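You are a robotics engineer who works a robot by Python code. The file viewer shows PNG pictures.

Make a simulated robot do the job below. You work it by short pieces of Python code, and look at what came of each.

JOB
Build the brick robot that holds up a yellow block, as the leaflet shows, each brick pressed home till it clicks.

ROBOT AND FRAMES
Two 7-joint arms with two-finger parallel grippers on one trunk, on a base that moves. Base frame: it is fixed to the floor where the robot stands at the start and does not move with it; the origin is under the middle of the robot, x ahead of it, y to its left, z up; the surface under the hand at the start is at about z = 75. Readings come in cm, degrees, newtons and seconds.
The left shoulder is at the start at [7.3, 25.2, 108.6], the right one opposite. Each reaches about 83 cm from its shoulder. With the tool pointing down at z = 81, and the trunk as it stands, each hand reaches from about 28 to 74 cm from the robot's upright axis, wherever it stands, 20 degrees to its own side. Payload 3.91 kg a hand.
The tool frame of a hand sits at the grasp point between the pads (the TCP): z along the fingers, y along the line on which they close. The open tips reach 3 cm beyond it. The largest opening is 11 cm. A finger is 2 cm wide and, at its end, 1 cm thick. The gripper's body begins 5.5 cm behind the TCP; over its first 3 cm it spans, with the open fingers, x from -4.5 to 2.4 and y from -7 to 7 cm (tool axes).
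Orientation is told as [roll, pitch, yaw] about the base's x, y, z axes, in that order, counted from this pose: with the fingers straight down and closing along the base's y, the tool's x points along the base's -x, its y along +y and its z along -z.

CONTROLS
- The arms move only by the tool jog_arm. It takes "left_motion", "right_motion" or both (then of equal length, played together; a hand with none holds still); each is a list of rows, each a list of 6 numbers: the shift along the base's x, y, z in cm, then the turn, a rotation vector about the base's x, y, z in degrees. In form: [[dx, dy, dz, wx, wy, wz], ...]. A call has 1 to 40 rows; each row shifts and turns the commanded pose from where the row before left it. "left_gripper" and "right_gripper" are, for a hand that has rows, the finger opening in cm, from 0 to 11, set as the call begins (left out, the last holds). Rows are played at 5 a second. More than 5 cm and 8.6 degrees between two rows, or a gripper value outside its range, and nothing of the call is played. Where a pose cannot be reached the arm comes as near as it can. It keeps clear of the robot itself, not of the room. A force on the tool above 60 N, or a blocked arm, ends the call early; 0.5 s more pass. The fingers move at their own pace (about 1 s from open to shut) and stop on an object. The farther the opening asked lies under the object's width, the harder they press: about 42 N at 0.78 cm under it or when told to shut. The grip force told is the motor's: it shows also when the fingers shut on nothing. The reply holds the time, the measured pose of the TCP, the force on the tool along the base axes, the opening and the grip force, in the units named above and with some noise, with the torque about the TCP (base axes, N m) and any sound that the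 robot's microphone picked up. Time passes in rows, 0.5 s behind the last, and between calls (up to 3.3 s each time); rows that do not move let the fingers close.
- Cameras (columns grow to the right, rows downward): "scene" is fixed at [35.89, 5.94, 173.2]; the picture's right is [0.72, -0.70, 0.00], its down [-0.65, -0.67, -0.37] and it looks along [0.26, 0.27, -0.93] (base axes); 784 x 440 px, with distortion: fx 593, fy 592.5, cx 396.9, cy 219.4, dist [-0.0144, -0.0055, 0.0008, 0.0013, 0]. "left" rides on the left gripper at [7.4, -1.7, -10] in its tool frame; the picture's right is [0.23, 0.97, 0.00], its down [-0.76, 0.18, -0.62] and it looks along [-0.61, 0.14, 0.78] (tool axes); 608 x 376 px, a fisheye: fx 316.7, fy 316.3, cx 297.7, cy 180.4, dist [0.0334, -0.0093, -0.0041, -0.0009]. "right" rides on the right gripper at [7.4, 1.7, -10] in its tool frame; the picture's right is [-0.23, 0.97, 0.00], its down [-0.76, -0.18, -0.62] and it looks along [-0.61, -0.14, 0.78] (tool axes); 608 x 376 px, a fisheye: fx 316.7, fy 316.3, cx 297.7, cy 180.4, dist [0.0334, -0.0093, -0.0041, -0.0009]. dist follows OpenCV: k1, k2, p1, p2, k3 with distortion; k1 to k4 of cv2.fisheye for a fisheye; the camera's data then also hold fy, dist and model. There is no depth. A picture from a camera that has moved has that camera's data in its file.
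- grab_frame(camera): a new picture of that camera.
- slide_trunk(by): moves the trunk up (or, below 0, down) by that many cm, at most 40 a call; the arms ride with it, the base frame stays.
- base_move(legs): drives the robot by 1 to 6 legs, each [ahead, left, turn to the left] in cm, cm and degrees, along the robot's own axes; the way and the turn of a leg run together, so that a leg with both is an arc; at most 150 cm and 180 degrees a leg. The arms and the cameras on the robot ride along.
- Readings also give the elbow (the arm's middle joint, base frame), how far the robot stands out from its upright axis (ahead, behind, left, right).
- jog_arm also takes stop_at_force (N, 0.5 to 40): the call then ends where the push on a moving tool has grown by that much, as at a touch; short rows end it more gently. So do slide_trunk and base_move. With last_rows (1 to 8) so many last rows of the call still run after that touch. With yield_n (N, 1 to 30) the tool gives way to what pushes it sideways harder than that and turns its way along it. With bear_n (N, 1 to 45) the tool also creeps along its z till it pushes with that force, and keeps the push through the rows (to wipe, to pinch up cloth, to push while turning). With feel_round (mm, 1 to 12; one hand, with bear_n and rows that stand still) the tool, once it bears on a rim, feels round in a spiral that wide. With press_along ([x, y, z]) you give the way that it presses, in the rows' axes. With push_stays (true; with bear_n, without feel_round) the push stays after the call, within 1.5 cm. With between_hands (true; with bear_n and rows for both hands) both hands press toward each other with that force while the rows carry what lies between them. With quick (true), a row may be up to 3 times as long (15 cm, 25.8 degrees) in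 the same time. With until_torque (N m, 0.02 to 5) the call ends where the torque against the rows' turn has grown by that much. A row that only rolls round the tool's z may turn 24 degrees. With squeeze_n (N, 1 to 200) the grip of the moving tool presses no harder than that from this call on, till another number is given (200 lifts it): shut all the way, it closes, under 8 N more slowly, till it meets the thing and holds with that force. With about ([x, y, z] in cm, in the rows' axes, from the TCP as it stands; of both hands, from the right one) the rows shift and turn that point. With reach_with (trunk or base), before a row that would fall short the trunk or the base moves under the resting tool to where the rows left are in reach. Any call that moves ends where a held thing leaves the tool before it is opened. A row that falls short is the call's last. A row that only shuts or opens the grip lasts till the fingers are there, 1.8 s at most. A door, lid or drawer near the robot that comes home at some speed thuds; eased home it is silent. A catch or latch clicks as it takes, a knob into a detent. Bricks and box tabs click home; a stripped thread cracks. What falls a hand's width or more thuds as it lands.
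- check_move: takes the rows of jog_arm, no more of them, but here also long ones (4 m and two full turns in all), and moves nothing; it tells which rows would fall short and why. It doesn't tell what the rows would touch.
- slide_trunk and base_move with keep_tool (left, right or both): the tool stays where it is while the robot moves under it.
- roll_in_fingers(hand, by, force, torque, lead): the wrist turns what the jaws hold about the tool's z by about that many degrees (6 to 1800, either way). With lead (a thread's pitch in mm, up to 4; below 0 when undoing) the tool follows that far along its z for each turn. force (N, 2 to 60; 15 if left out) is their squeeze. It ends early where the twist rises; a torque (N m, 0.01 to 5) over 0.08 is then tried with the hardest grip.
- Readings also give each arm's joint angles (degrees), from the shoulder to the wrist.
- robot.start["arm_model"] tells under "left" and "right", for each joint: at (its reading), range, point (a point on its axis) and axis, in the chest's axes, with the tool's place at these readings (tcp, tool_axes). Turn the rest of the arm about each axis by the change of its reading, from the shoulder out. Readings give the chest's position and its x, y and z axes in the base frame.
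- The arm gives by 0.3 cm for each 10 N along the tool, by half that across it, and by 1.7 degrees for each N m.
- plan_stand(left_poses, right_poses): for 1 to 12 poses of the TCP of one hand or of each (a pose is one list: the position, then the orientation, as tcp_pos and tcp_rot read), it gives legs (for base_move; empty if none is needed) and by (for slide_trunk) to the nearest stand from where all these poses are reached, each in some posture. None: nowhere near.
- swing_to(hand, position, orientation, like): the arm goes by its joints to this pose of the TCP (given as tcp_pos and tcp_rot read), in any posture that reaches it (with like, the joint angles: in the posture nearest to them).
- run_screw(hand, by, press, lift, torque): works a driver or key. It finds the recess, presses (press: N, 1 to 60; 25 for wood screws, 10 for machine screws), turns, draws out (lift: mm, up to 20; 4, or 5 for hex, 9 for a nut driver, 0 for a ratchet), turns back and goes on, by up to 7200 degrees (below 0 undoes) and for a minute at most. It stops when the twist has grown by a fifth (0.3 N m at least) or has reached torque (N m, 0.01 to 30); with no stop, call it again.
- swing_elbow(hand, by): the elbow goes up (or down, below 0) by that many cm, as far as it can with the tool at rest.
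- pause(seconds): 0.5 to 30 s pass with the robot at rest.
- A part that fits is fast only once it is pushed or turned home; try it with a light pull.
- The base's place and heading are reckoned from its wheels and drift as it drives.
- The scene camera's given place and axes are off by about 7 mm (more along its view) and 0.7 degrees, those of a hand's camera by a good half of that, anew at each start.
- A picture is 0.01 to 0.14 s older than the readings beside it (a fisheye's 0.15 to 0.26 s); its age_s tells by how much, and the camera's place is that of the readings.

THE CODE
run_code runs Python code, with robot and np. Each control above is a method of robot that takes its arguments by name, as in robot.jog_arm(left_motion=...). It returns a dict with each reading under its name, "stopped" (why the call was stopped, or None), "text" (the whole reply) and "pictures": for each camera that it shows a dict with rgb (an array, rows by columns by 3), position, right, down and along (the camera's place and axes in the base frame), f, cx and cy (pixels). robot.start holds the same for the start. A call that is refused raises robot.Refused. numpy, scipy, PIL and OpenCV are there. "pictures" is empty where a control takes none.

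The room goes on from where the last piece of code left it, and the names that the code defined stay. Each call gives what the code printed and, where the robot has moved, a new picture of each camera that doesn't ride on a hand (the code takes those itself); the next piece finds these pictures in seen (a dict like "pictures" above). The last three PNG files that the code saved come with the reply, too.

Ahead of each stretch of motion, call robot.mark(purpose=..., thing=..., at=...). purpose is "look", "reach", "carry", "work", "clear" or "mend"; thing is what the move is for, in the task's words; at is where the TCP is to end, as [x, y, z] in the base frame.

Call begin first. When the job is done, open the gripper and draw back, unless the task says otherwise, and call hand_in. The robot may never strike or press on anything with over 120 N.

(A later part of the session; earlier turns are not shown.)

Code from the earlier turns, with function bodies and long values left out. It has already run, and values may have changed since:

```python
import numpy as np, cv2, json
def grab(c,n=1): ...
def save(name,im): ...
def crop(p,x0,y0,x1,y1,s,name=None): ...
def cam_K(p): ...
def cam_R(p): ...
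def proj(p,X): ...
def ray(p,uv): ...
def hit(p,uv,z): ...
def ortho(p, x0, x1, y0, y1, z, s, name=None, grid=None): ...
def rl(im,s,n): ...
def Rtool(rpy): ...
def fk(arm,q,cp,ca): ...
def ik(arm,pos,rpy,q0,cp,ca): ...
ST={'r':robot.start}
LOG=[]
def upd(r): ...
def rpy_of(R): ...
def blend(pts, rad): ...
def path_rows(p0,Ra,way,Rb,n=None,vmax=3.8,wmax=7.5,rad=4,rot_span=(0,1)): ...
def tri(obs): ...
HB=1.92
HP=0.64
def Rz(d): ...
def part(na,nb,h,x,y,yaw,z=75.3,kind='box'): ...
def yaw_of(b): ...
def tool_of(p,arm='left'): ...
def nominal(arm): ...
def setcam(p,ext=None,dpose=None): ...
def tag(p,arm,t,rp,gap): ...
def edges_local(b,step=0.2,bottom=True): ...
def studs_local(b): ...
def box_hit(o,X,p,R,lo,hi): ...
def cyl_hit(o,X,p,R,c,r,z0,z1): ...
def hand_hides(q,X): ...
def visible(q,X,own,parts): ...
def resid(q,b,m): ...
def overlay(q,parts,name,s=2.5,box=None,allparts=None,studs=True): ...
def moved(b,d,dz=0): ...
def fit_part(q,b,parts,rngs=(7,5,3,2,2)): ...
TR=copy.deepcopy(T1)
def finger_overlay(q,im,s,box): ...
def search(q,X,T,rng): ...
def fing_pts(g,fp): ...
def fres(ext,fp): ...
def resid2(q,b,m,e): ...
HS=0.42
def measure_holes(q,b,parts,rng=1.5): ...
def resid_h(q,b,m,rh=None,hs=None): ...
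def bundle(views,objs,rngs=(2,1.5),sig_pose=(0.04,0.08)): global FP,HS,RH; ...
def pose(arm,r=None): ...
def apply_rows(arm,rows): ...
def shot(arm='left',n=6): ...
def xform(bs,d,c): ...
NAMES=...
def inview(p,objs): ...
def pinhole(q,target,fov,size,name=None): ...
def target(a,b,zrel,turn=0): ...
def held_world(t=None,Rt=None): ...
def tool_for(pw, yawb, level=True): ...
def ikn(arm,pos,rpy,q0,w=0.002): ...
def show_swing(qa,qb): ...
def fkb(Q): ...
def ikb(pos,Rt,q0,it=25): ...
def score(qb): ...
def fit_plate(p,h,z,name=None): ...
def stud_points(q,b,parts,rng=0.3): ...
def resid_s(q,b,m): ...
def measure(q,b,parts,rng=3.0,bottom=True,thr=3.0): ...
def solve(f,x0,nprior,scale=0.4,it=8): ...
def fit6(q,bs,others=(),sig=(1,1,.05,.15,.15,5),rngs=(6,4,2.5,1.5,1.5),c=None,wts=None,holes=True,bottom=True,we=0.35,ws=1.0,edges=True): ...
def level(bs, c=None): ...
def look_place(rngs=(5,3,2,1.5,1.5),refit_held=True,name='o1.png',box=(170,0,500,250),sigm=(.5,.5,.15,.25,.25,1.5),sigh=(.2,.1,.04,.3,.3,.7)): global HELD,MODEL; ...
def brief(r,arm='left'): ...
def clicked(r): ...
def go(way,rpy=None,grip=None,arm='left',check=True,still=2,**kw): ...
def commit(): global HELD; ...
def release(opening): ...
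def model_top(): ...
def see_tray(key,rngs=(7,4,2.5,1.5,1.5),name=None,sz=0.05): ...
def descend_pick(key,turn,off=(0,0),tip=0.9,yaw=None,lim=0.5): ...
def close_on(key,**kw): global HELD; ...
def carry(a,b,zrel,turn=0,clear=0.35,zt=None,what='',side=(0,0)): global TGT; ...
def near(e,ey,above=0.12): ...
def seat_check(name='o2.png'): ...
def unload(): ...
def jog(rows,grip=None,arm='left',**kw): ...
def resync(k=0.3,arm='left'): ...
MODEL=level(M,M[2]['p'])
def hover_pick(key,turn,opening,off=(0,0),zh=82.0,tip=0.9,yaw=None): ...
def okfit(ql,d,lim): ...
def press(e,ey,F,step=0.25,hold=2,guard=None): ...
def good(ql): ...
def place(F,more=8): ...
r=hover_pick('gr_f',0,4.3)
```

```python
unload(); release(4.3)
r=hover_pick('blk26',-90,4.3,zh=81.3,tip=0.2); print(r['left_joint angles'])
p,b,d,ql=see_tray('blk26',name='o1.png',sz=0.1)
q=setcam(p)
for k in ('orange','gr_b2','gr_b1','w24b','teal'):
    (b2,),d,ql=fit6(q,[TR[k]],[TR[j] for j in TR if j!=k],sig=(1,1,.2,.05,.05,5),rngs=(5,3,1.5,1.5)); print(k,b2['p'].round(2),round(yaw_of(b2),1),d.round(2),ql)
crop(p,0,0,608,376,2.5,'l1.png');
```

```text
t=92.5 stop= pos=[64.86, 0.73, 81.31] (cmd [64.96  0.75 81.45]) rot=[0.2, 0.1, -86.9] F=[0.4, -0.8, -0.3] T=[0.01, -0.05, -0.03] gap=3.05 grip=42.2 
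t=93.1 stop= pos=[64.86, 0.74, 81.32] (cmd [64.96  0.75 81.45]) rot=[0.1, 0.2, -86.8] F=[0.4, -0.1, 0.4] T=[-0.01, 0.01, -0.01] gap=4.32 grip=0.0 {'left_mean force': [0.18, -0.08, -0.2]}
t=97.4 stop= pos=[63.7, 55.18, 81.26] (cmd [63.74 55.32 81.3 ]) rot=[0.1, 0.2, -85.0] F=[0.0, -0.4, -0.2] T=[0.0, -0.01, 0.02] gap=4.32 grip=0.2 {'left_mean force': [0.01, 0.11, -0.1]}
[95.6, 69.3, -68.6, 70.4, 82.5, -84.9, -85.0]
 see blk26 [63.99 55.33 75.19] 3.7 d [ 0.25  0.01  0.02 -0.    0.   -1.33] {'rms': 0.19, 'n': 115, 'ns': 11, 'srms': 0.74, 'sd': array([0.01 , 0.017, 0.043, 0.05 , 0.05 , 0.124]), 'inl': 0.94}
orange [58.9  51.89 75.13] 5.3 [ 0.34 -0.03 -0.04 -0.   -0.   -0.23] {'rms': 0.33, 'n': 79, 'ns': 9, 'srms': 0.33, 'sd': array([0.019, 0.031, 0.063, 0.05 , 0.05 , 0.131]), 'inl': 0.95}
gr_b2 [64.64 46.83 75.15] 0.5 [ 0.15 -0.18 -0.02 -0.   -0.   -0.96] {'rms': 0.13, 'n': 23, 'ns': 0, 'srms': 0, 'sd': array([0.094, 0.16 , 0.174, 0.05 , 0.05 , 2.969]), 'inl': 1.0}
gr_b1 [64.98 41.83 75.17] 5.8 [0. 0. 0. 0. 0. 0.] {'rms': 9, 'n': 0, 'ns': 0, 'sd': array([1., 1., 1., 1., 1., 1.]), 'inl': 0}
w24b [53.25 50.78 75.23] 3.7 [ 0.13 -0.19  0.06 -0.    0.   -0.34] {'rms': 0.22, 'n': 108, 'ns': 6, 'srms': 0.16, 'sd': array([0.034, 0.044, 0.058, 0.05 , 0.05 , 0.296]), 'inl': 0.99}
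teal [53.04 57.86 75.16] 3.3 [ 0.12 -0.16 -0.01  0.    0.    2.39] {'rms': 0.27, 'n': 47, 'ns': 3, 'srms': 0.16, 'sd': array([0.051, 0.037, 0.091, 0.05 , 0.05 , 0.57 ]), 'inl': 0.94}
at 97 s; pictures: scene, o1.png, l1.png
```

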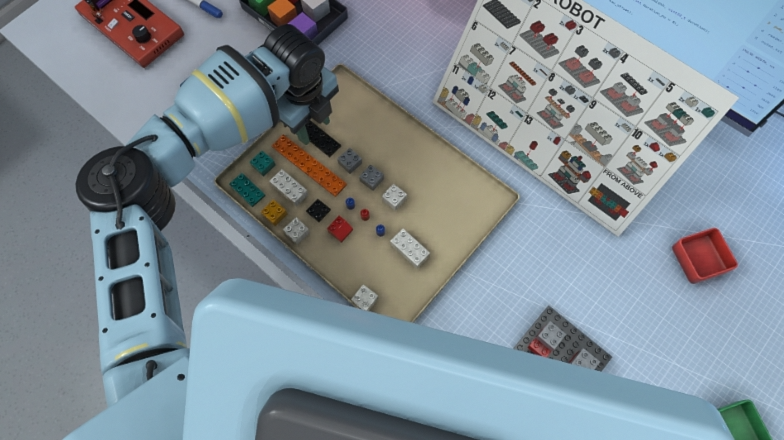

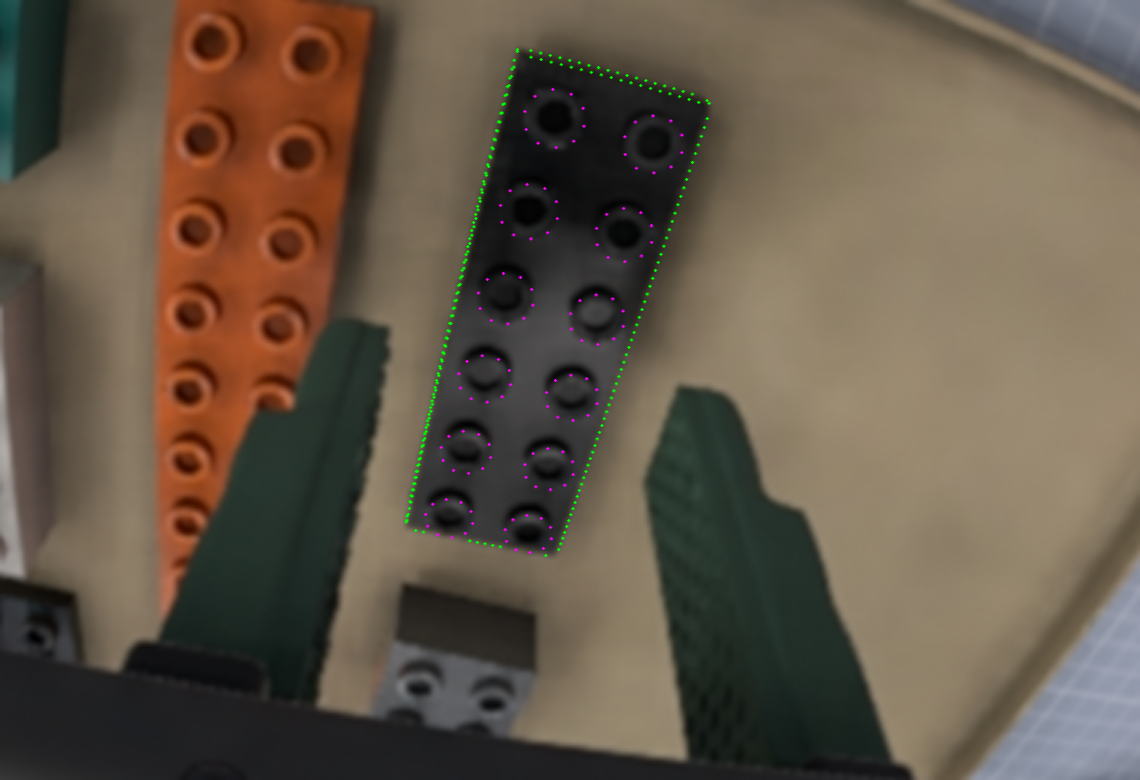

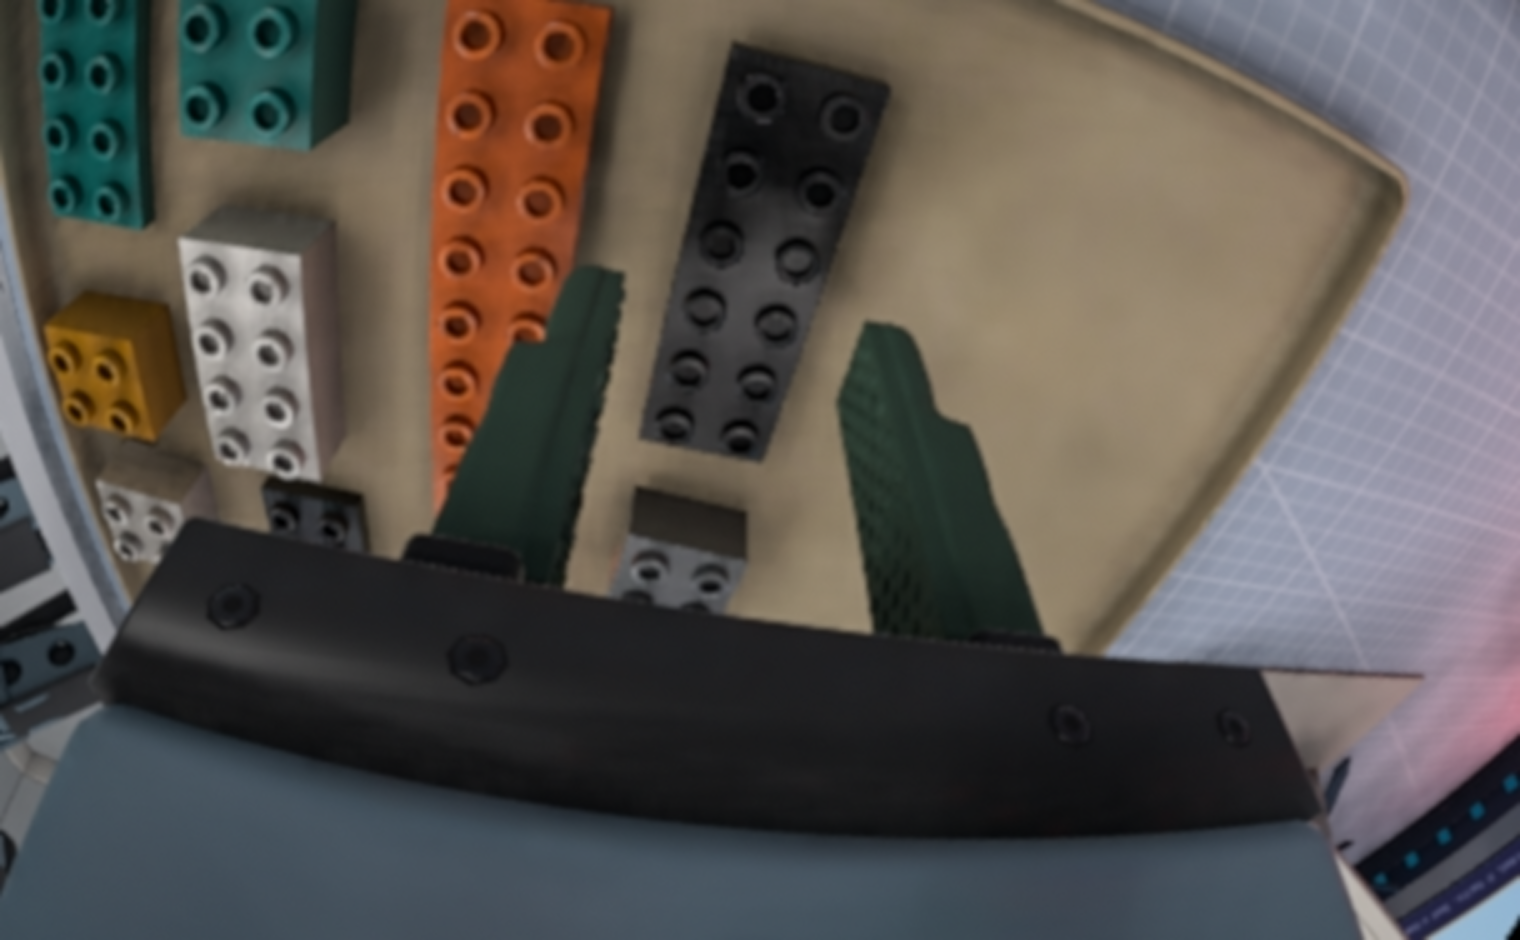

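```python
def descend_plate(key,turn,off=(0,0),yaw=None,lim=0.5):
    p,b,d,ql=see_tray(key,name='o1.png',sz=0.1)
    if not okfit(ql,d,lim): raise RuntimeError('check the plate')
    TR[key]=b; c=b['p']+b['R']@[off[0],off[1],0]; p0,R=pose('left'); zt=b['p'][2]+3.15
    rows=path_rows(p0,R,[[c[0],c[1],p0[2]-0.7],[c[0],c[1],zt+0.25]],Rtool([0,0,yaw_of(b)+turn if yaw is None else yaw]),vmax=1.0,rad=.5,rot_span=(0,.4))
    rows=np.vstack([rows,[[0,0,-0.1,0,0,0]]*6])
    r=jog(rows,stop_at_force=2.5)
    p,b,d,ql=see_tray(key,rngs=(5,3,1.5,1.5),name='o1.png',sz=0.2)
    zt=(pose('left')[1].T@(b['p']-pose('left')[0]))[2]; print(' floor at tool z',round(zt,3))
    if not okfit(ql,d,0.4) or zt>3.4: raise RuntimeError('check the plate')
    TR[key]=b
descend_plate('blk26',-90)
close_on('blk26')
```

```text
see blk26 [63.99 55.33 75.19] 3.7 d [ 0.25  0.01  0.02 -0.   -0.   -1.34] {'rms': 0.2, 'n': 115, 'ns': 11, 'srms': 0.74, 'sd': array([0.01 , 0.017, 0.043, 0.05 , 0.05 , 0.125]), 'inl': 0.94}
t=100.0 stop=stopped in row 10 (left hand): the force on the tool changed by as much as was asked; the commanded pose now l pos=[64.0, 55.38, 78.43] (cmd [64.   55.38 78.43]) rot=[0.1, 0.1, -86.2] F=[0.1, -0.2, -0.1] T=[-0.02, 0.03, 0.0] gap=4.32 grip=0.0 
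 see blk26 [64.02 55.47 75.24] 3.6 d [ 0.03  0.14  0.05 -0.   -0.   -0.08] {'rms': 0.17, 'n': 105, 'ns': 10, 'srms': 0.43, 'sd': array([0.008, 0.015, 0.032, 0.05 , 0.05 , 0.121]), 'inl': 0.97}
 floor at tool z 3.19
t=100.8 stop= pos=[63.98, 55.2, 78.4] (cmd [64.   55.38 78.43]) rot=[0.1, 0.1, -86.2] F=[0.0, -0.6, 0.1] T=[0.02, -0.01, 0.02] gap=3.05 grip=42.0 {'left_mean force': [0.34, -0.36, 0.35]}
 held [ 0.069 -0.005  3.194] d [-0.   -0.01 -0.   -0.04  0.01 -0.04] {'rms': 0.16, 'n': 63, 'ns': 9, 'srms': 0.43, 'sd': array([0.011, 0.018, 0.035, 0.258, 0.28 , 0.144]), 'inl': 0.96}
at 101 s; pictures: scene, o1.png, o2.png
```

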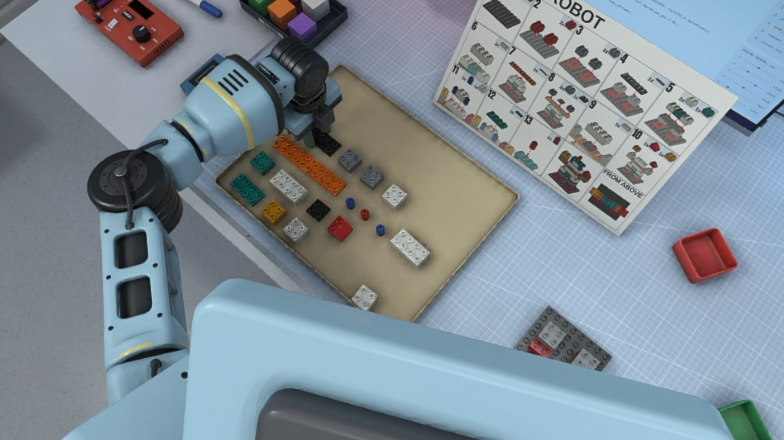

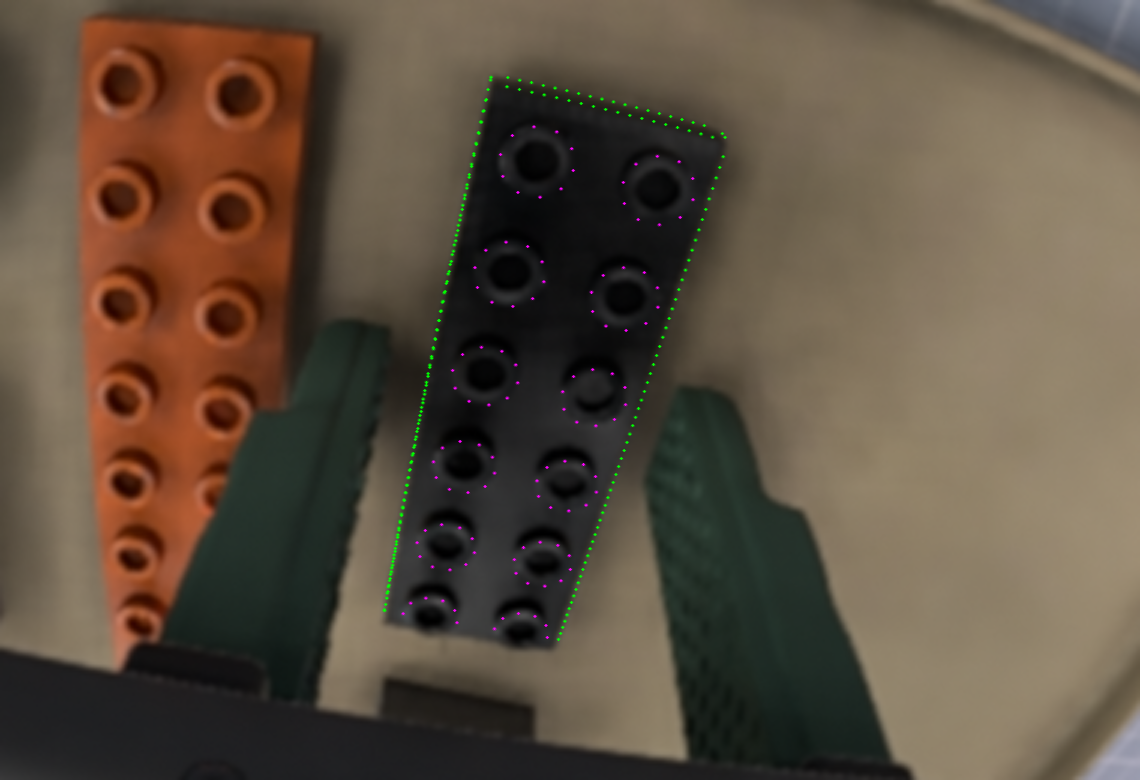

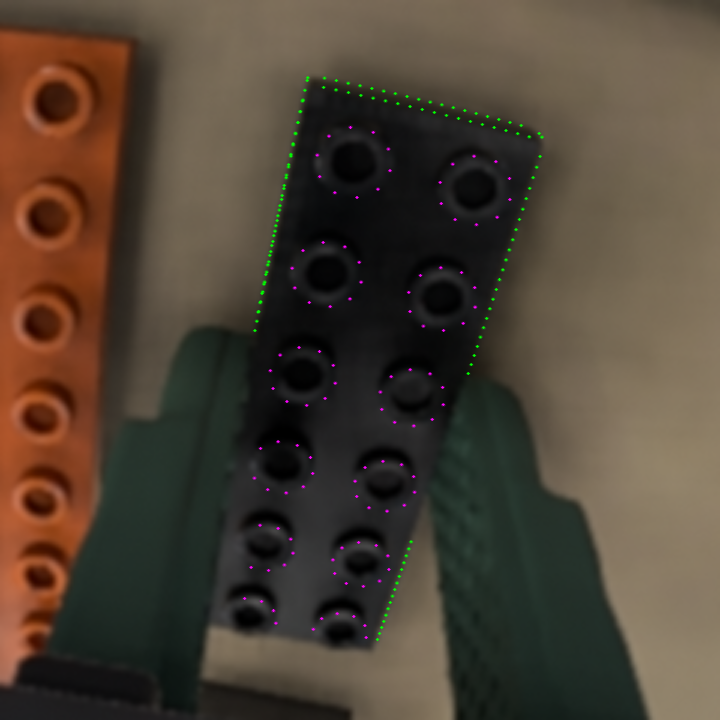

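```python
carry(0,0,2*HB,0,what=', across the legs'); resync()
ok=place(22)
```

```text
t=105.5 stop= pos=[65.18, -2.24, 83.29] (cmd [65.13 -2.38 83.21]) rot=[-0.2, -0.2, -86.7] F=[0.2, 0.0, -0.1] T=[-0.04, -0.04, 0.01] gap=3.05 grip=42.5 {'left_mean force': [-0.11, 0.05, -0.03]}
 model d [-0.08 -0.16  0.06  0.06 -0.25 -0.13] {'rms': 0.27, 'n': 197, 'ns': 8, 'srms': 0.49, 'sd': array([0.014, 0.013, 0.026, 0.199, 0.179, 0.116]), 'inl': 0.97}
 held [ 0.064 -0.014  3.192] d [-0.01 -0.    0.   -0.03 -0.03 -0.12] {'rms': 0.23, 'n': 58, 'ns': 7, 'srms': 0.77, 'sd': array([0.011, 0.021, 0.034, 0.286, 0.291, 0.18 ]), 'inl': 0.92}
 to go [-0.083 -0.192 -0.753] yaw 0.01 | plate [65.04 -2.47 74.81] 3.22
t=106.4 stop= pos=[65.16, -2.47, 82.88] (cmd [65.06 -2.53 83.04]) rot=[-0.3, -0.2, -86.7] F=[-0.8, 0.3, 0.3] T=[-0.01, -0.01, 0.01] gap=3.05 grip=41.9 {'left_mean force': [0.38, 0.44, -0.23]}
 model d [ 0.03  0.06  0.05  0.15 -0.25 -0.01] {'rms': 0.3, 'n': 209, 'ns': 9, 'srms': 0.5, 'sd': array([0.013, 0.01 , 0.024, 0.171, 0.166, 0.109]), 'inl': 0.92}
 held [ 0.071 -0.016  3.181] d [-0.    0.01  0.01  0.01  0.    0.07] {'rms': 0.26, 'n': 52, 'ns': 8, 'srms': 0.72, 'sd': array([0.012, 0.021, 0.034, 0.284, 0.291, 0.184]), 'inl': 0.91}
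 to go [ 0.032  0.051 -0.519] yaw -0.08 | plate [65.07 -2.41 74.86] 3.22
t=108.6 stop= pos=[65.11, -2.39, 82.48] (cmd [65.09 -2.48 81.39]) rot=[0.1, -0.1, -86.7] F=[-1.6, 5.1, 24.4] T=[0.33, 0.1, -0.02] gap=3.05 grip=41.6 {'left_mean force': [-1.31, 5.18, 23.77], 'heard': 'click'}
 model [ 0.01  0.1  -0.07  0.   -0.27  0.21] {'rms': 0.28, 'n': 202, 'ns': 9, 'srms': 0.71, 'sd': array([0.013, 0.012, 0.025, 0.211, 0.171, 0.11 ]), 'inl': 0.94} 
 seat [-0.    0.    0.12  0.04  0.02 -0.05] {'rms': 0.49, 'n': 55, 'ns': 7, 'srms': 0.38, 'sd': array([0.011, 0.016, 0.034, 0.259, 0.29 , 0.158]), 'inl': 0.81}
CLICK
at 109 s; pictures: scene, o1.png, o2.png
```

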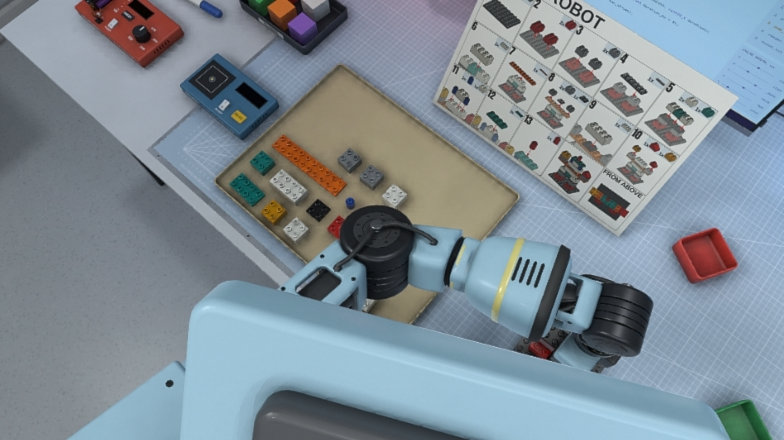

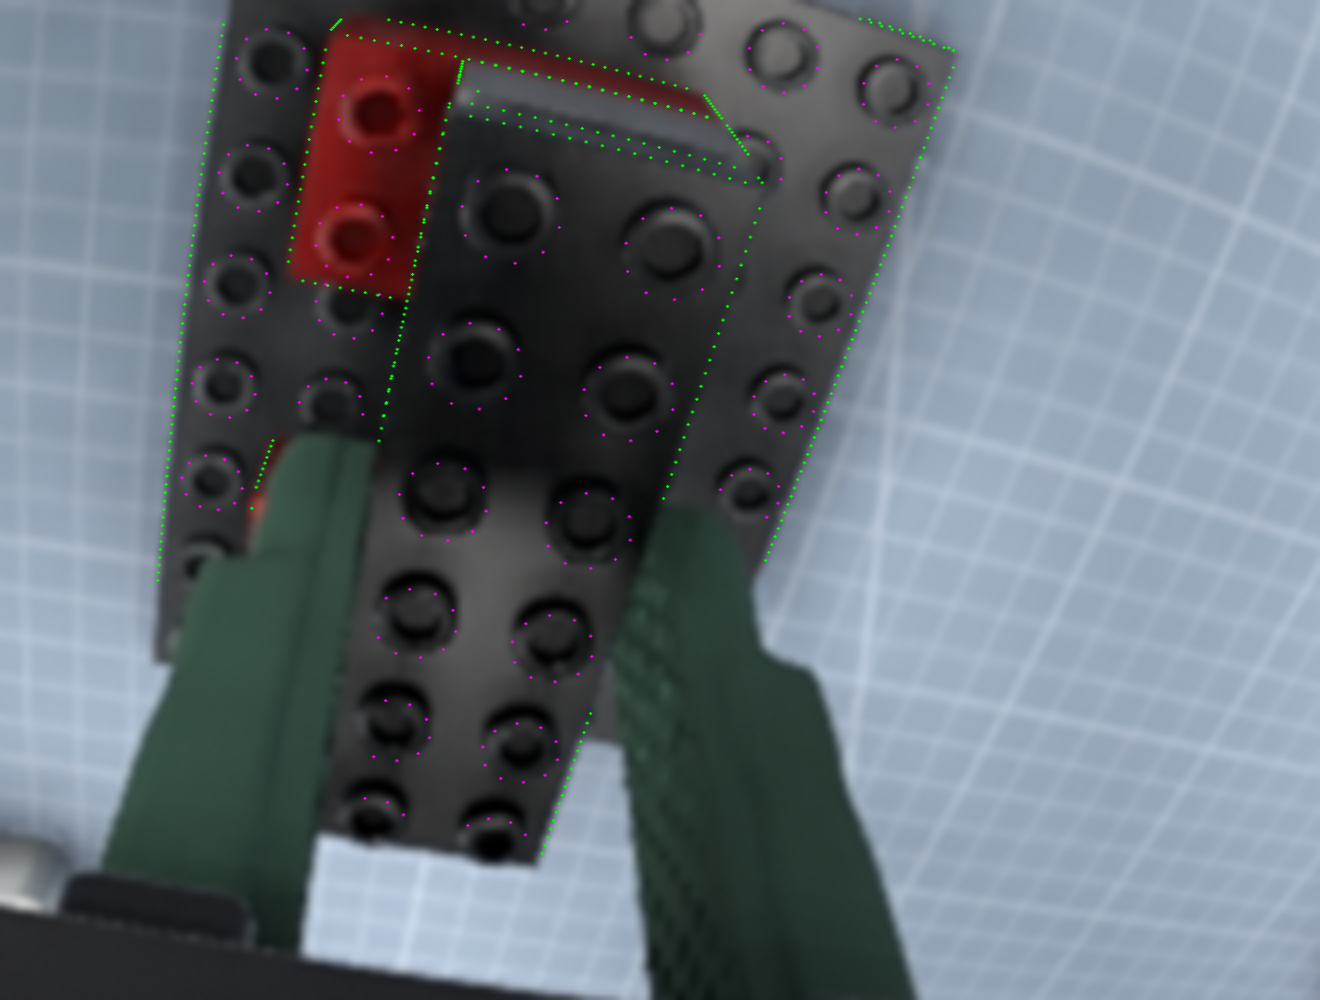

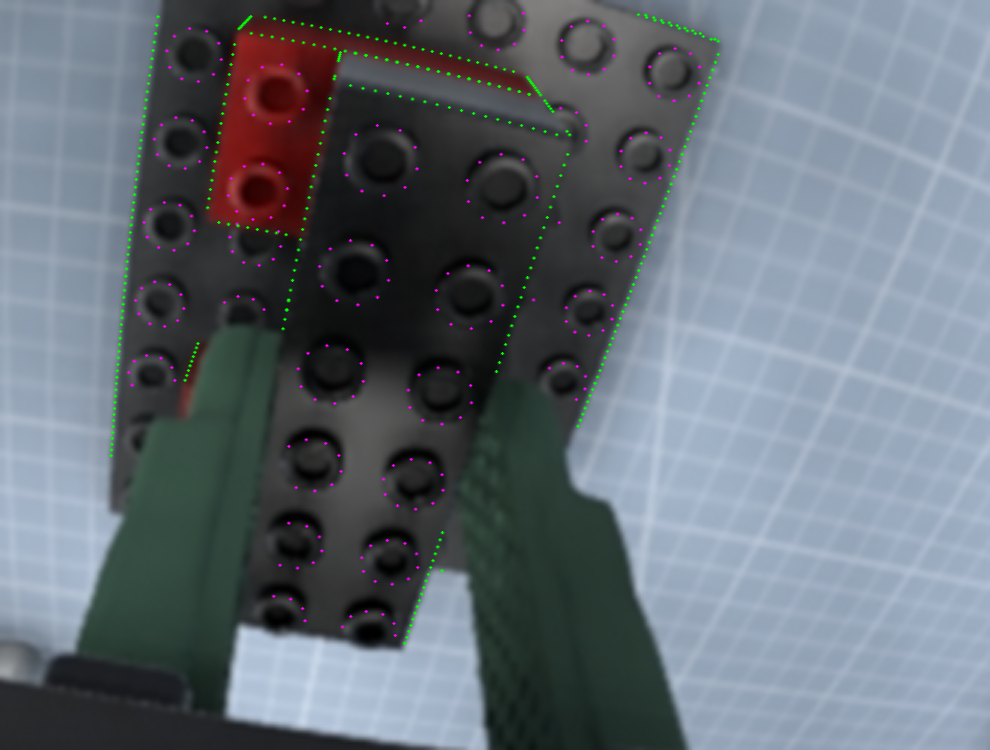

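```python
Pa=shot(n=10); Ra=shot('right',10)
r=jog([[0,0,-0.25,0,0,0]]*2+[[0]*6]*2)
Pb=shot(n=10); Rb_=shot('right',10)
def flow(a,b,boxes):
    for (x0,y0,x1,y1) in boxes:
        A=a['rgb'][y0:y1,x0:x1].mean(2).astype(np.float32); B=b['rgb'][y0:y1,x0:x1].mean(2).astype(np.float32)
        W=np.eye(2,3,dtype=np.float32); cv2.findTransformECC(A,B,W,cv2.MOTION_TRANSLATION,(3,100,1e-5),None,3); print((x0,y0),W[:,2].round(2))
flow(Pa,Pb,[(215,5,280,105),(365,10,420,130),(280,40,350,200),(250,185,345,225)])
seat_check()
crop(Rb_,270,110,390,210,10,'r1.png');
```

```text
t=109.5 stop= pos=[65.11, -2.4, 82.48] (cmd [65.09 -2.48 80.89]) rot=[0.1, -0.1, -86.7] F=[-3.5, 5.6, 33.4] T=[0.25, 0.19, 0.01] gap=3.05 grip=42.6 {'left_mean force': [-3.27, 5.0, 33.55]}
(215, 5) [-0.07 -0.02]
(365, 10) [ 0.03 -0.07]
(280, 40) [-0.03  0.02]
(250, 185) [-0.   -0.01]
 model [ 0.01  0.1  -0.07  0.03 -0.26  0.23] {'rms': 0.28, 'n': 202, 'ns': 9, 'srms': 0.69, 'sd': array([0.013, 0.013, 0.025, 0.211, 0.171, 0.11 ]), 'inl': 0.94} 
 seat [-0.01  0.01  0.12  0.03  0.   -0.04] {'rms': 0.52, 'n': 45, 'ns': 6, 'srms': 0.37, 'sd': array([0.011, 0.017, 0.038, 0.265, 0.291, 0.16 ]), 'inl': 0.79}
at 110 s; pictures: scene, o2.png, r1.png
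```

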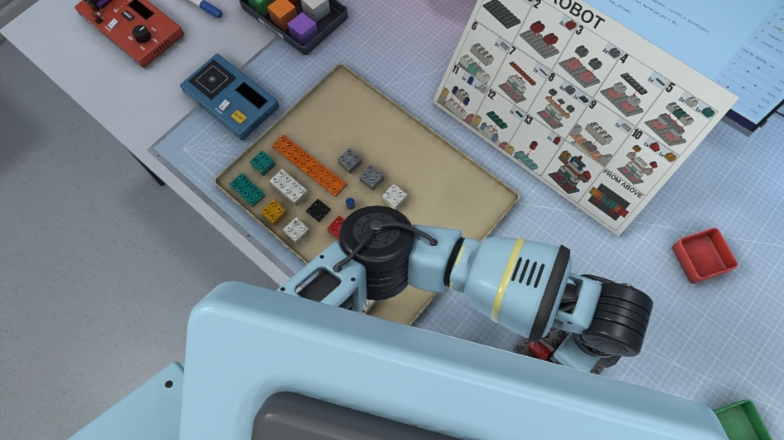

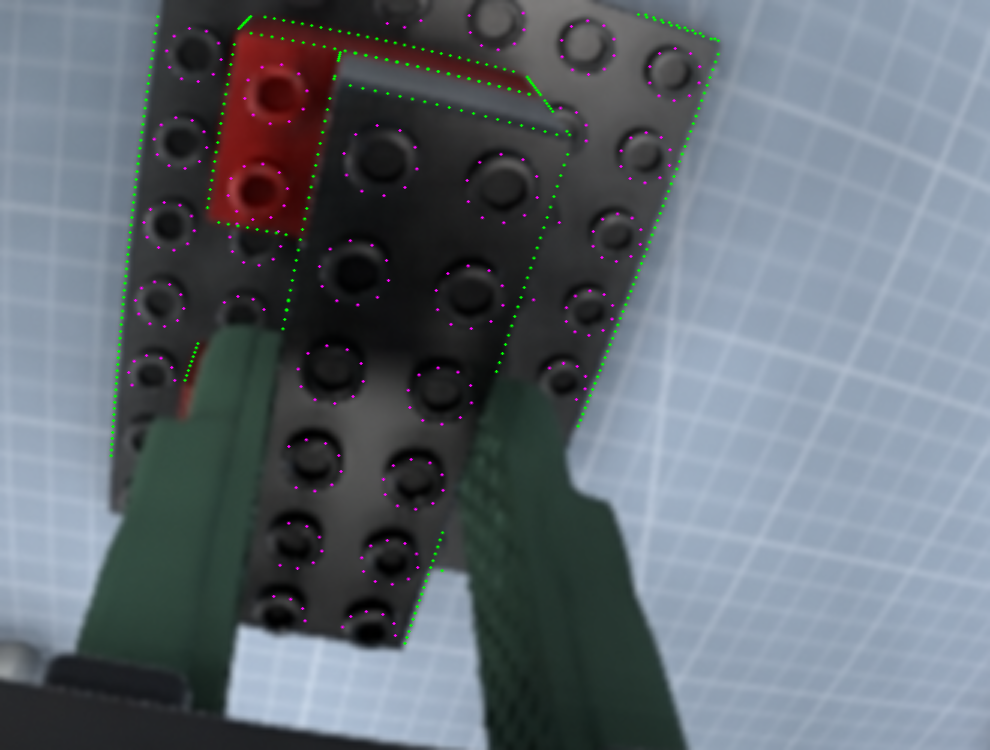

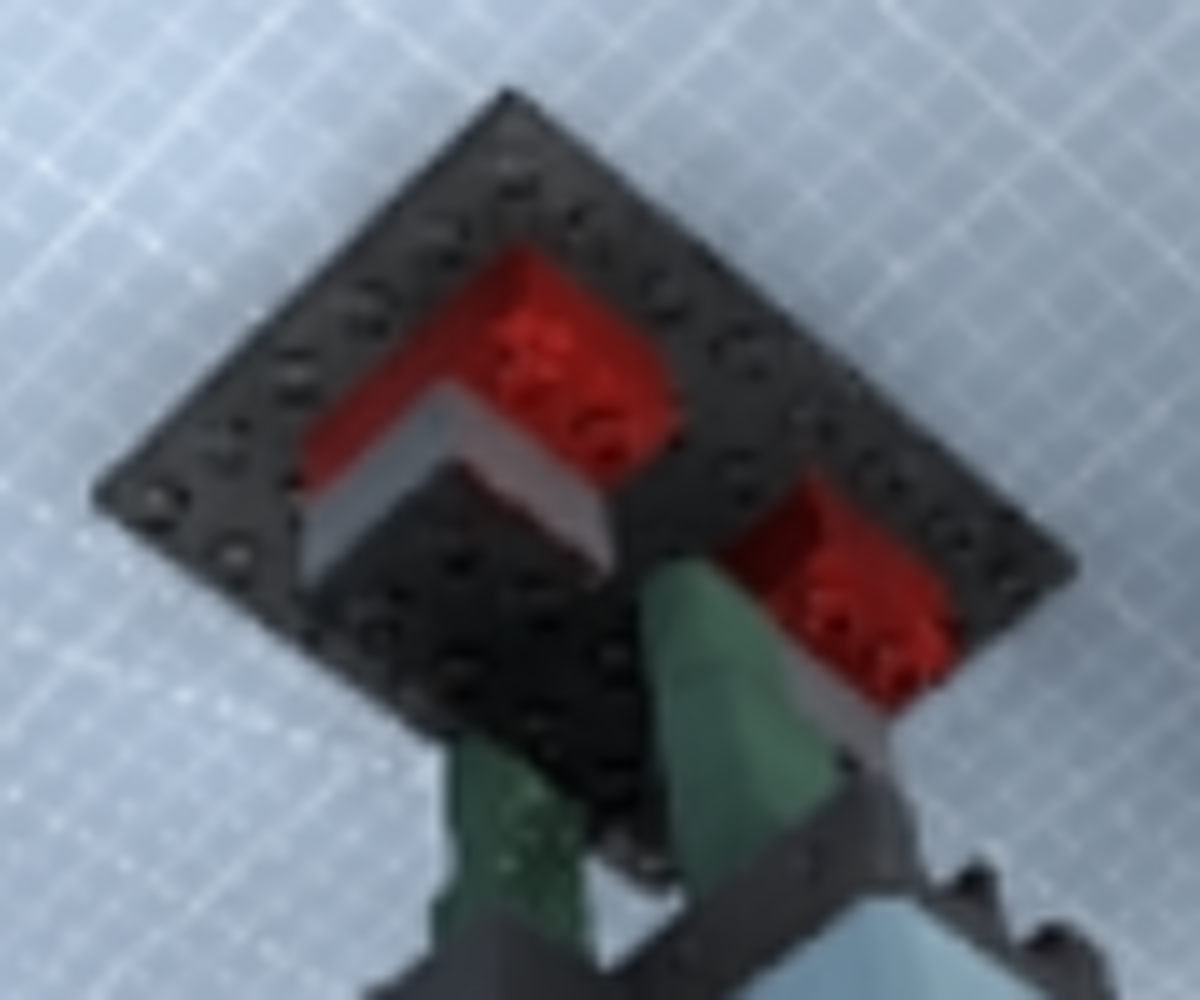

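```python
unload(); release(4.3)
r=hover_pick('wh_b',-90,4.3)
descend_pick('wh_b',-90)
close_on('wh_b')
carry(0,-3.2,2*HB+HP,0,what=', right of the torso'); resync()
ok=place(14)
```

```text
t=110.4 stop= pos=[65.11, -2.44, 82.48] (cmd [65.09 -2.48 82.6 ]) rot=[0.0, -0.1, -86.6] F=[0.3, 0.2, 1.7] T=[0.0, -0.12, 0.01] gap=3.05 grip=41.9 
t=110.9 stop= pos=[65.11, -2.5, 82.59] (cmd [65.09 -2.48 82.6 ]) rot=[0.1, -0.1, -86.6] F=[-0.4, 0.1, 0.7] T=[0.02, 0.0, 0.02] gap=4.26 grip=0.1 {'left_mean force': [0.25, 0.26, 0.69]}
t=114.4 stop= pos=[65.03, 36.18, 81.9] (cmd [65.12 36.21 82.  ]) rot=[-0.3, 0.1, -86.1] F=[-0.1, 0.3, -0.1] T=[-0.01, -0.01, 0.0] gap=4.26 grip=0.1 {'left_mean force': [0.09, 0.17, -0.31]}
 see wh_b [65.27 36.1  75.2 ] 4.4 d [ 0.15 -0.1   0.03 -0.   -0.    0.34] {'rms': 0.3, 'n': 71, 'ns': 4, 'srms': 0.6, 'sd': array([0.014, 0.023, 0.044, 0.05 , 0.05 , 0.515]), 'inl': 0.91}
t=116.2 stop= pos=[65.3, 36.12, 79.1] (cmd [65.27 36.1  79.1 ]) rot=[0.0, -0.3, -85.6] F=[-0.1, -0.5, 0.4] T=[0.01, 0.02, -0.01] gap=4.26 grip=0.1 
 see wh_b [65.12 36.15 75.27] 4.2 d [-0.15  0.05  0.07  0.   -0.   -0.16] {'rms': 0.22, 'n': 68, 'ns': 4, 'srms': 0.17, 'sd': array([0.011, 0.03 , 0.049, 0.05 , 0.05 , 0.405]), 'inl': 0.97}
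t=116.8 stop= pos=[65.29, 36.13, 79.1] (cmd [65.27 36.1  79.1 ]) rot=[0.1, -0.3, -85.6] F=[0.3, 0.2, -0.3] T=[-0.03, -0.04, -0.01] gap=3.01 grip=42.0 {'left_mean force': [0.14, -0.09, 0.12]}
 held [ 0.062 -0.023  3.818] d [-0.02  0.    0.01  0.01  0.01 -0.08] {'rms': 0.29, 'n': 42, 'ns': 3, 'srms': 0.3, 'sd': array([0.021, 0.034, 0.056, 0.282, 0.287, 0.563]), 'inl': 0.92}
t=120.7 stop= pos=[65.34, -5.5, 84.39] (cmd [65.27 -5.67 84.58]) rot=[0.1, -0.1, -86.6] F=[0.9, 0.2, -0.1] T=[-0.03, -0.01, 0.01] gap=3.01 grip=41.4 {'left_mean force': [0.24, -0.17, -0.26]}
 model d [ 0.04 -0.09 -0.04  0.09 -0.09  0.12] {'rms': 0.36, 'n': 183, 'ns': 14, 'srms': 0.4, 'sd': array([0.011, 0.016, 0.029, 0.162, 0.12 , 0.12 ]), 'inl': 0.9}
 held [ 0.074 -0.043  3.809] d [-0.02  0.01  0.01  0.03 -0.05 -0.23] {'rms': 0.35, 'n': 50, 'ns': 3, 'srms': 0.32, 'sd': array([0.019, 0.025, 0.034, 0.277, 0.286, 0.521]), 'inl': 0.91}
 to go [ 0.034 -0.145 -0.779] yaw 0.32 | plate [65.1  -2.5  74.82] 3.34
t=121.6 stop= pos=[65.26, -5.76, 84.27] (cmd [65.33 -5.76 84.3 ]) rot=[0.1, -0.1, -86.6] F=[0.4, 0.6, 0.8] T=[0.02, -0.01, 0.02] gap=3.01 grip=42.3 {'left_mean force': [-0.34, 0.07, 0.46]}
 model d [-0.   -0.02  0.01  0.11 -0.16  0.33] {'rms': 0.4, 'n': 180, 'ns': 13, 'srms': 0.45, 'sd': array([0.01 , 0.015, 0.028, 0.157, 0.113, 0.119]), 'inl': 0.86}
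 held [ 0.088 -0.051  3.8  ] d [-0.01  0.01  0.01 -0.   -0.04 -0.23] {'rms': 0.34, 'n': 49, 'ns': 3, 'srms': 0.26, 'sd': array([0.017, 0.025, 0.034, 0.277, 0.283, 0.467]), 'inl': 0.91}
 to go [ 0.007 -0.036 -0.554] yaw 0.56 | plate [65.08 -2.52 74.83] 3.66
t=123.6 stop= pos=[65.32, -5.85, 84.23] (cmd [65.34 -5.8  83.03]) rot=[0.3, 0.2, -86.1] F=[-3.3, 3.0, 22.9] T=[0.27, 0.2, 0.01] gap=3.01 grip=42.1 {'left_mean force': [-2.97, 3.46, 22.16]}
t=124.5 stop= pos=[65.31, -5.86, 84.23] (cmd [65.34 -5.8  82.62]) rot=[0.4, 0.2, -86.1] F=[-1.6, 3.3, 32.3] T=[0.39, 0.27, -0.01] gap=3.01 grip=42.6 {'left_mean force': [-0.81, 2.83, 31.72]}
 model [-0.03  0.02 -0.02  0.1  -0.34 -0.29] {'rms': 0.39, 'n': 173, 'ns': 13, 'srms': 0.46, 'sd': array([0.011, 0.016, 0.029, 0.171, 0.122, 0.123]), 'inl': 0.9} 
 seat [ 0.   -0.01  0.6   0.07  0.01 -0.09] {'rms': 0.28, 'n': 46, 'ns': 3, 'srms': 0.33, 'sd': array([0.012, 0.017, 0.038, 0.275, 0.269, 0.27 ]), 'inl': 0.98}
NO CLICK
at 125 s; pictures: scene, o1.png, o2.png
```

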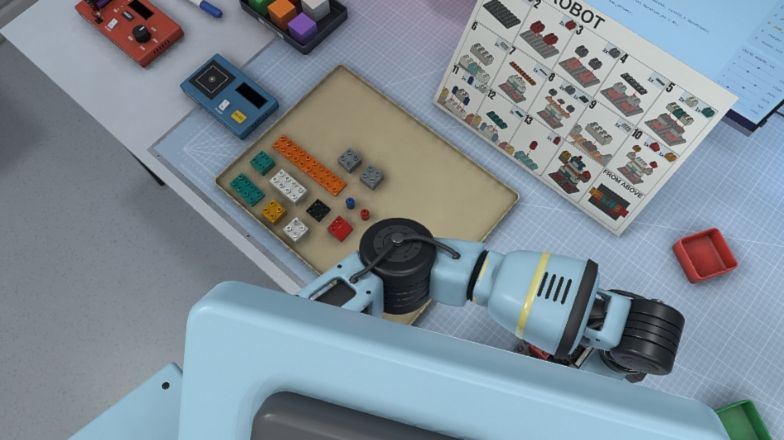

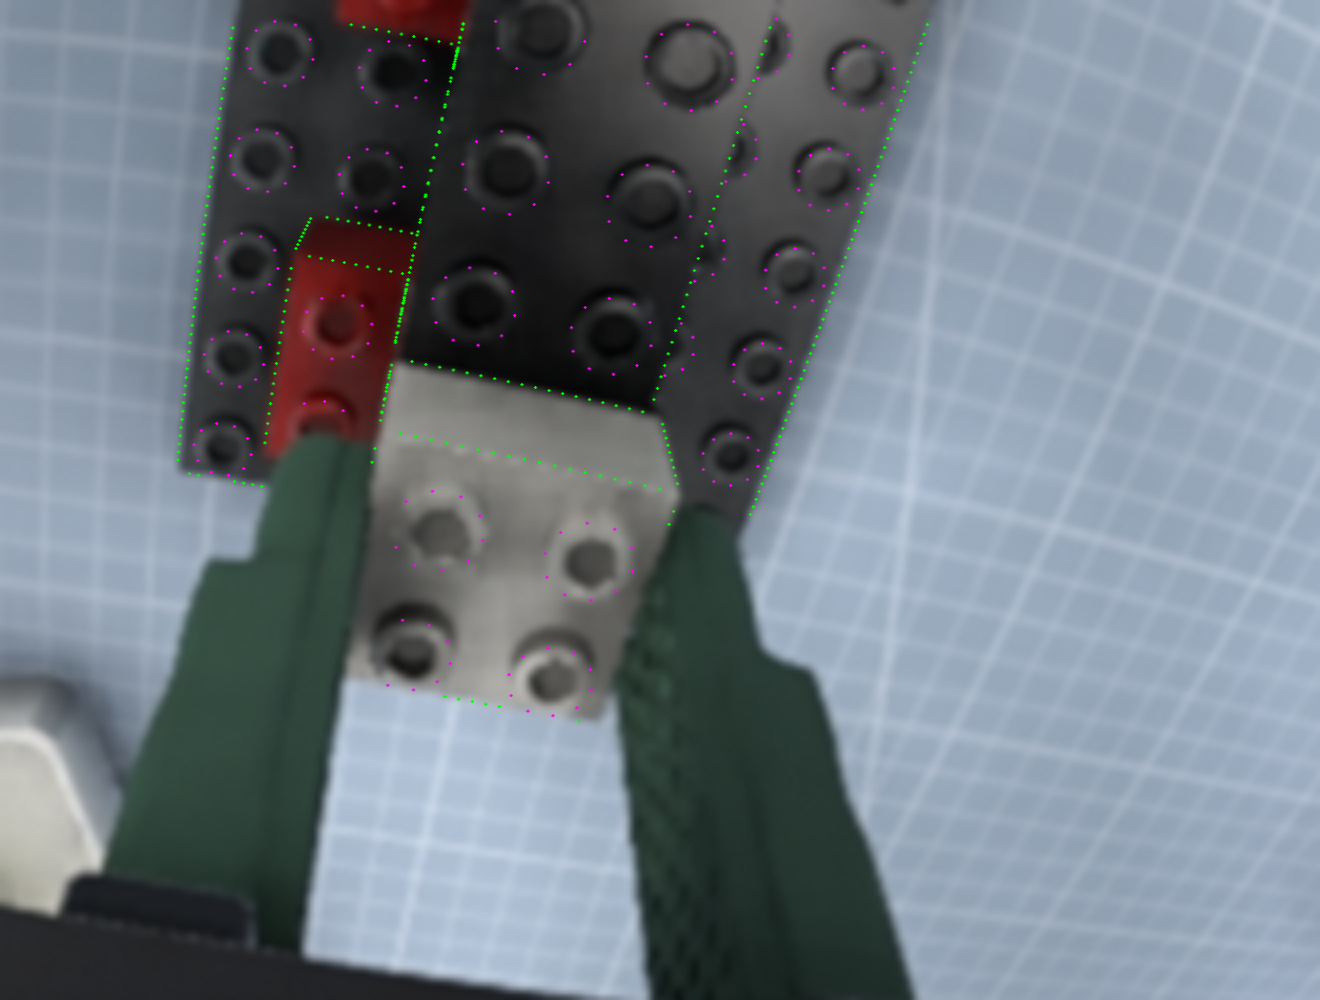

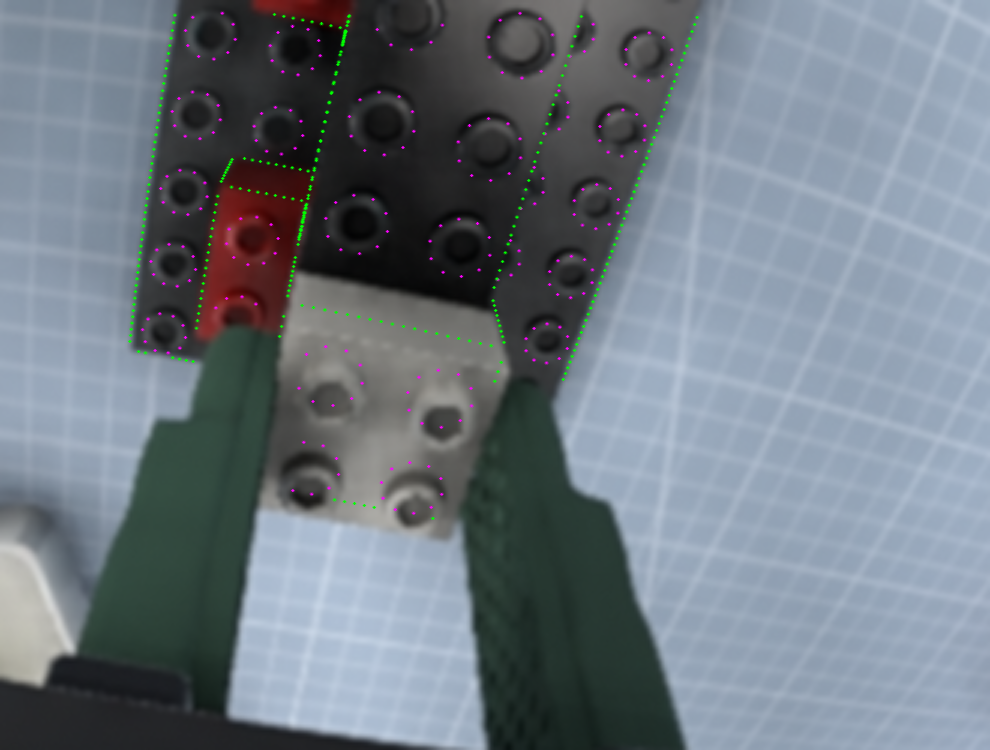

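```python
p=shot(n=10); p['tcp'],p['Rt']=p['read']; q=setcam(p); hb=held_world(*p['read']); pw,Rw=target(*TGT)
(h2,),dh,qh=fit6(q,[hb],[],sig=(.2,.1,.03,.3,.3,.7),rngs=(3,2,1.5,1.5)); print('held',dh.round(2),qh)
for nm,w,sg,kw in (('all',[1]*6,(.5,.5,.3,.3,.3,1.5),{}),('lower',[1,1,1,1,1,0],(.5,.5,.3,.3,.3,1.5),{}),('lower,level',[1,1,1,1,1,0],(.5,.5,.3,.05,.05,1.5),{}),('lower edges',[1,1,1,1,1,0],(.5,.5,.3,.1,.1,1.5),dict(holes=False)),('black',[0,0,0,0,0,1],(.5,.5,.05,.1,.1,1.5),{})):
    M,d,ql=fit6(q,MODEL,[hb],sig=sg,rngs=(4,2.5,1.5,1.5),c=pw,wts=w,**kw); B=M[0]
    print(nm,'brick vs seat',(B['R'].T@(h2['p']-B['p'])-[0,-3.2,B['h']+4.48]).round(3),'yaw',round(yaw_of(h2)-yaw_of(B),2),d.round(2),ql)
RR=shot('right',12); crop(RR,260,110,380,210,10,'r1.png')
crop(p,230,40,400,200,7,'l1.png');
```

```text
held [ 0.    0.    0.    0.02 -0.02 -0.18] {'rms': 0.36, 'n': 49, 'ns': 3, 'srms': 0.26, 'sd': array([0.016, 0.022, 0.027, 0.276, 0.283, 0.455]), 'inl': 0.89}
all brick vs seat [ 0.023 -0.06   0.508] yaw -0.2 [-0.03  0.02 -0.02  0.11 -0.34 -0.28] {'rms': 0.39, 'n': 176, 'ns': 13, 'srms': 0.45, 'sd': array([0.01 , 0.016, 0.029, 0.172, 0.12 , 0.123]), 'inl': 0.89}
lower brick vs seat [ 0.045 -0.051  0.522] yaw -0.23 [-0.04  0.01 -0.03  0.14 -0.55 -0.25] {'rms': 0.33, 'n': 137, 'ns': 10, 'srms': 0.54, 'sd': array([0.015, 0.021, 0.03 , 0.234, 0.178, 0.126]), 'inl': 0.91}
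lower,level brick vs seat [-0.005 -0.067  0.502] yaw -0.11 [-0.    0.02 -0.01  0.01 -0.02 -0.38] {'rms': 0.5, 'n': 138, 'ns': 10, 'srms': 0.52, 'sd': array([0.009, 0.015, 0.03 , 0.05 , 0.049, 0.135]), 'inl': 0.85}
lower edges brick vs seat [-0.006 -0.063  0.525] yaw -0.08 [ 0.    0.02 -0.04  0.02 -0.06 -0.4 ] {'rms': 0.5, 'n': 139, 'ns': 0, 'srms': 0, 'sd': array([0.012, 0.024, 0.033, 0.098, 0.096, 0.2  ]), 'inl': 0.88}
black brick vs seat [ 0.007 -0.075  0.478] yaw -0.34 [-0.01  0.03  0.01  0.   -0.   -0.14] {'rms': 0.49, 'n': 38, 'ns': 3, 'srms': 0.18, 'sd': array([0.027, 0.025, 0.046, 0.1  , 0.1  , 0.415]), 'inl': 0.89}
at 125 s; pictures: r1.png, l1.png
```

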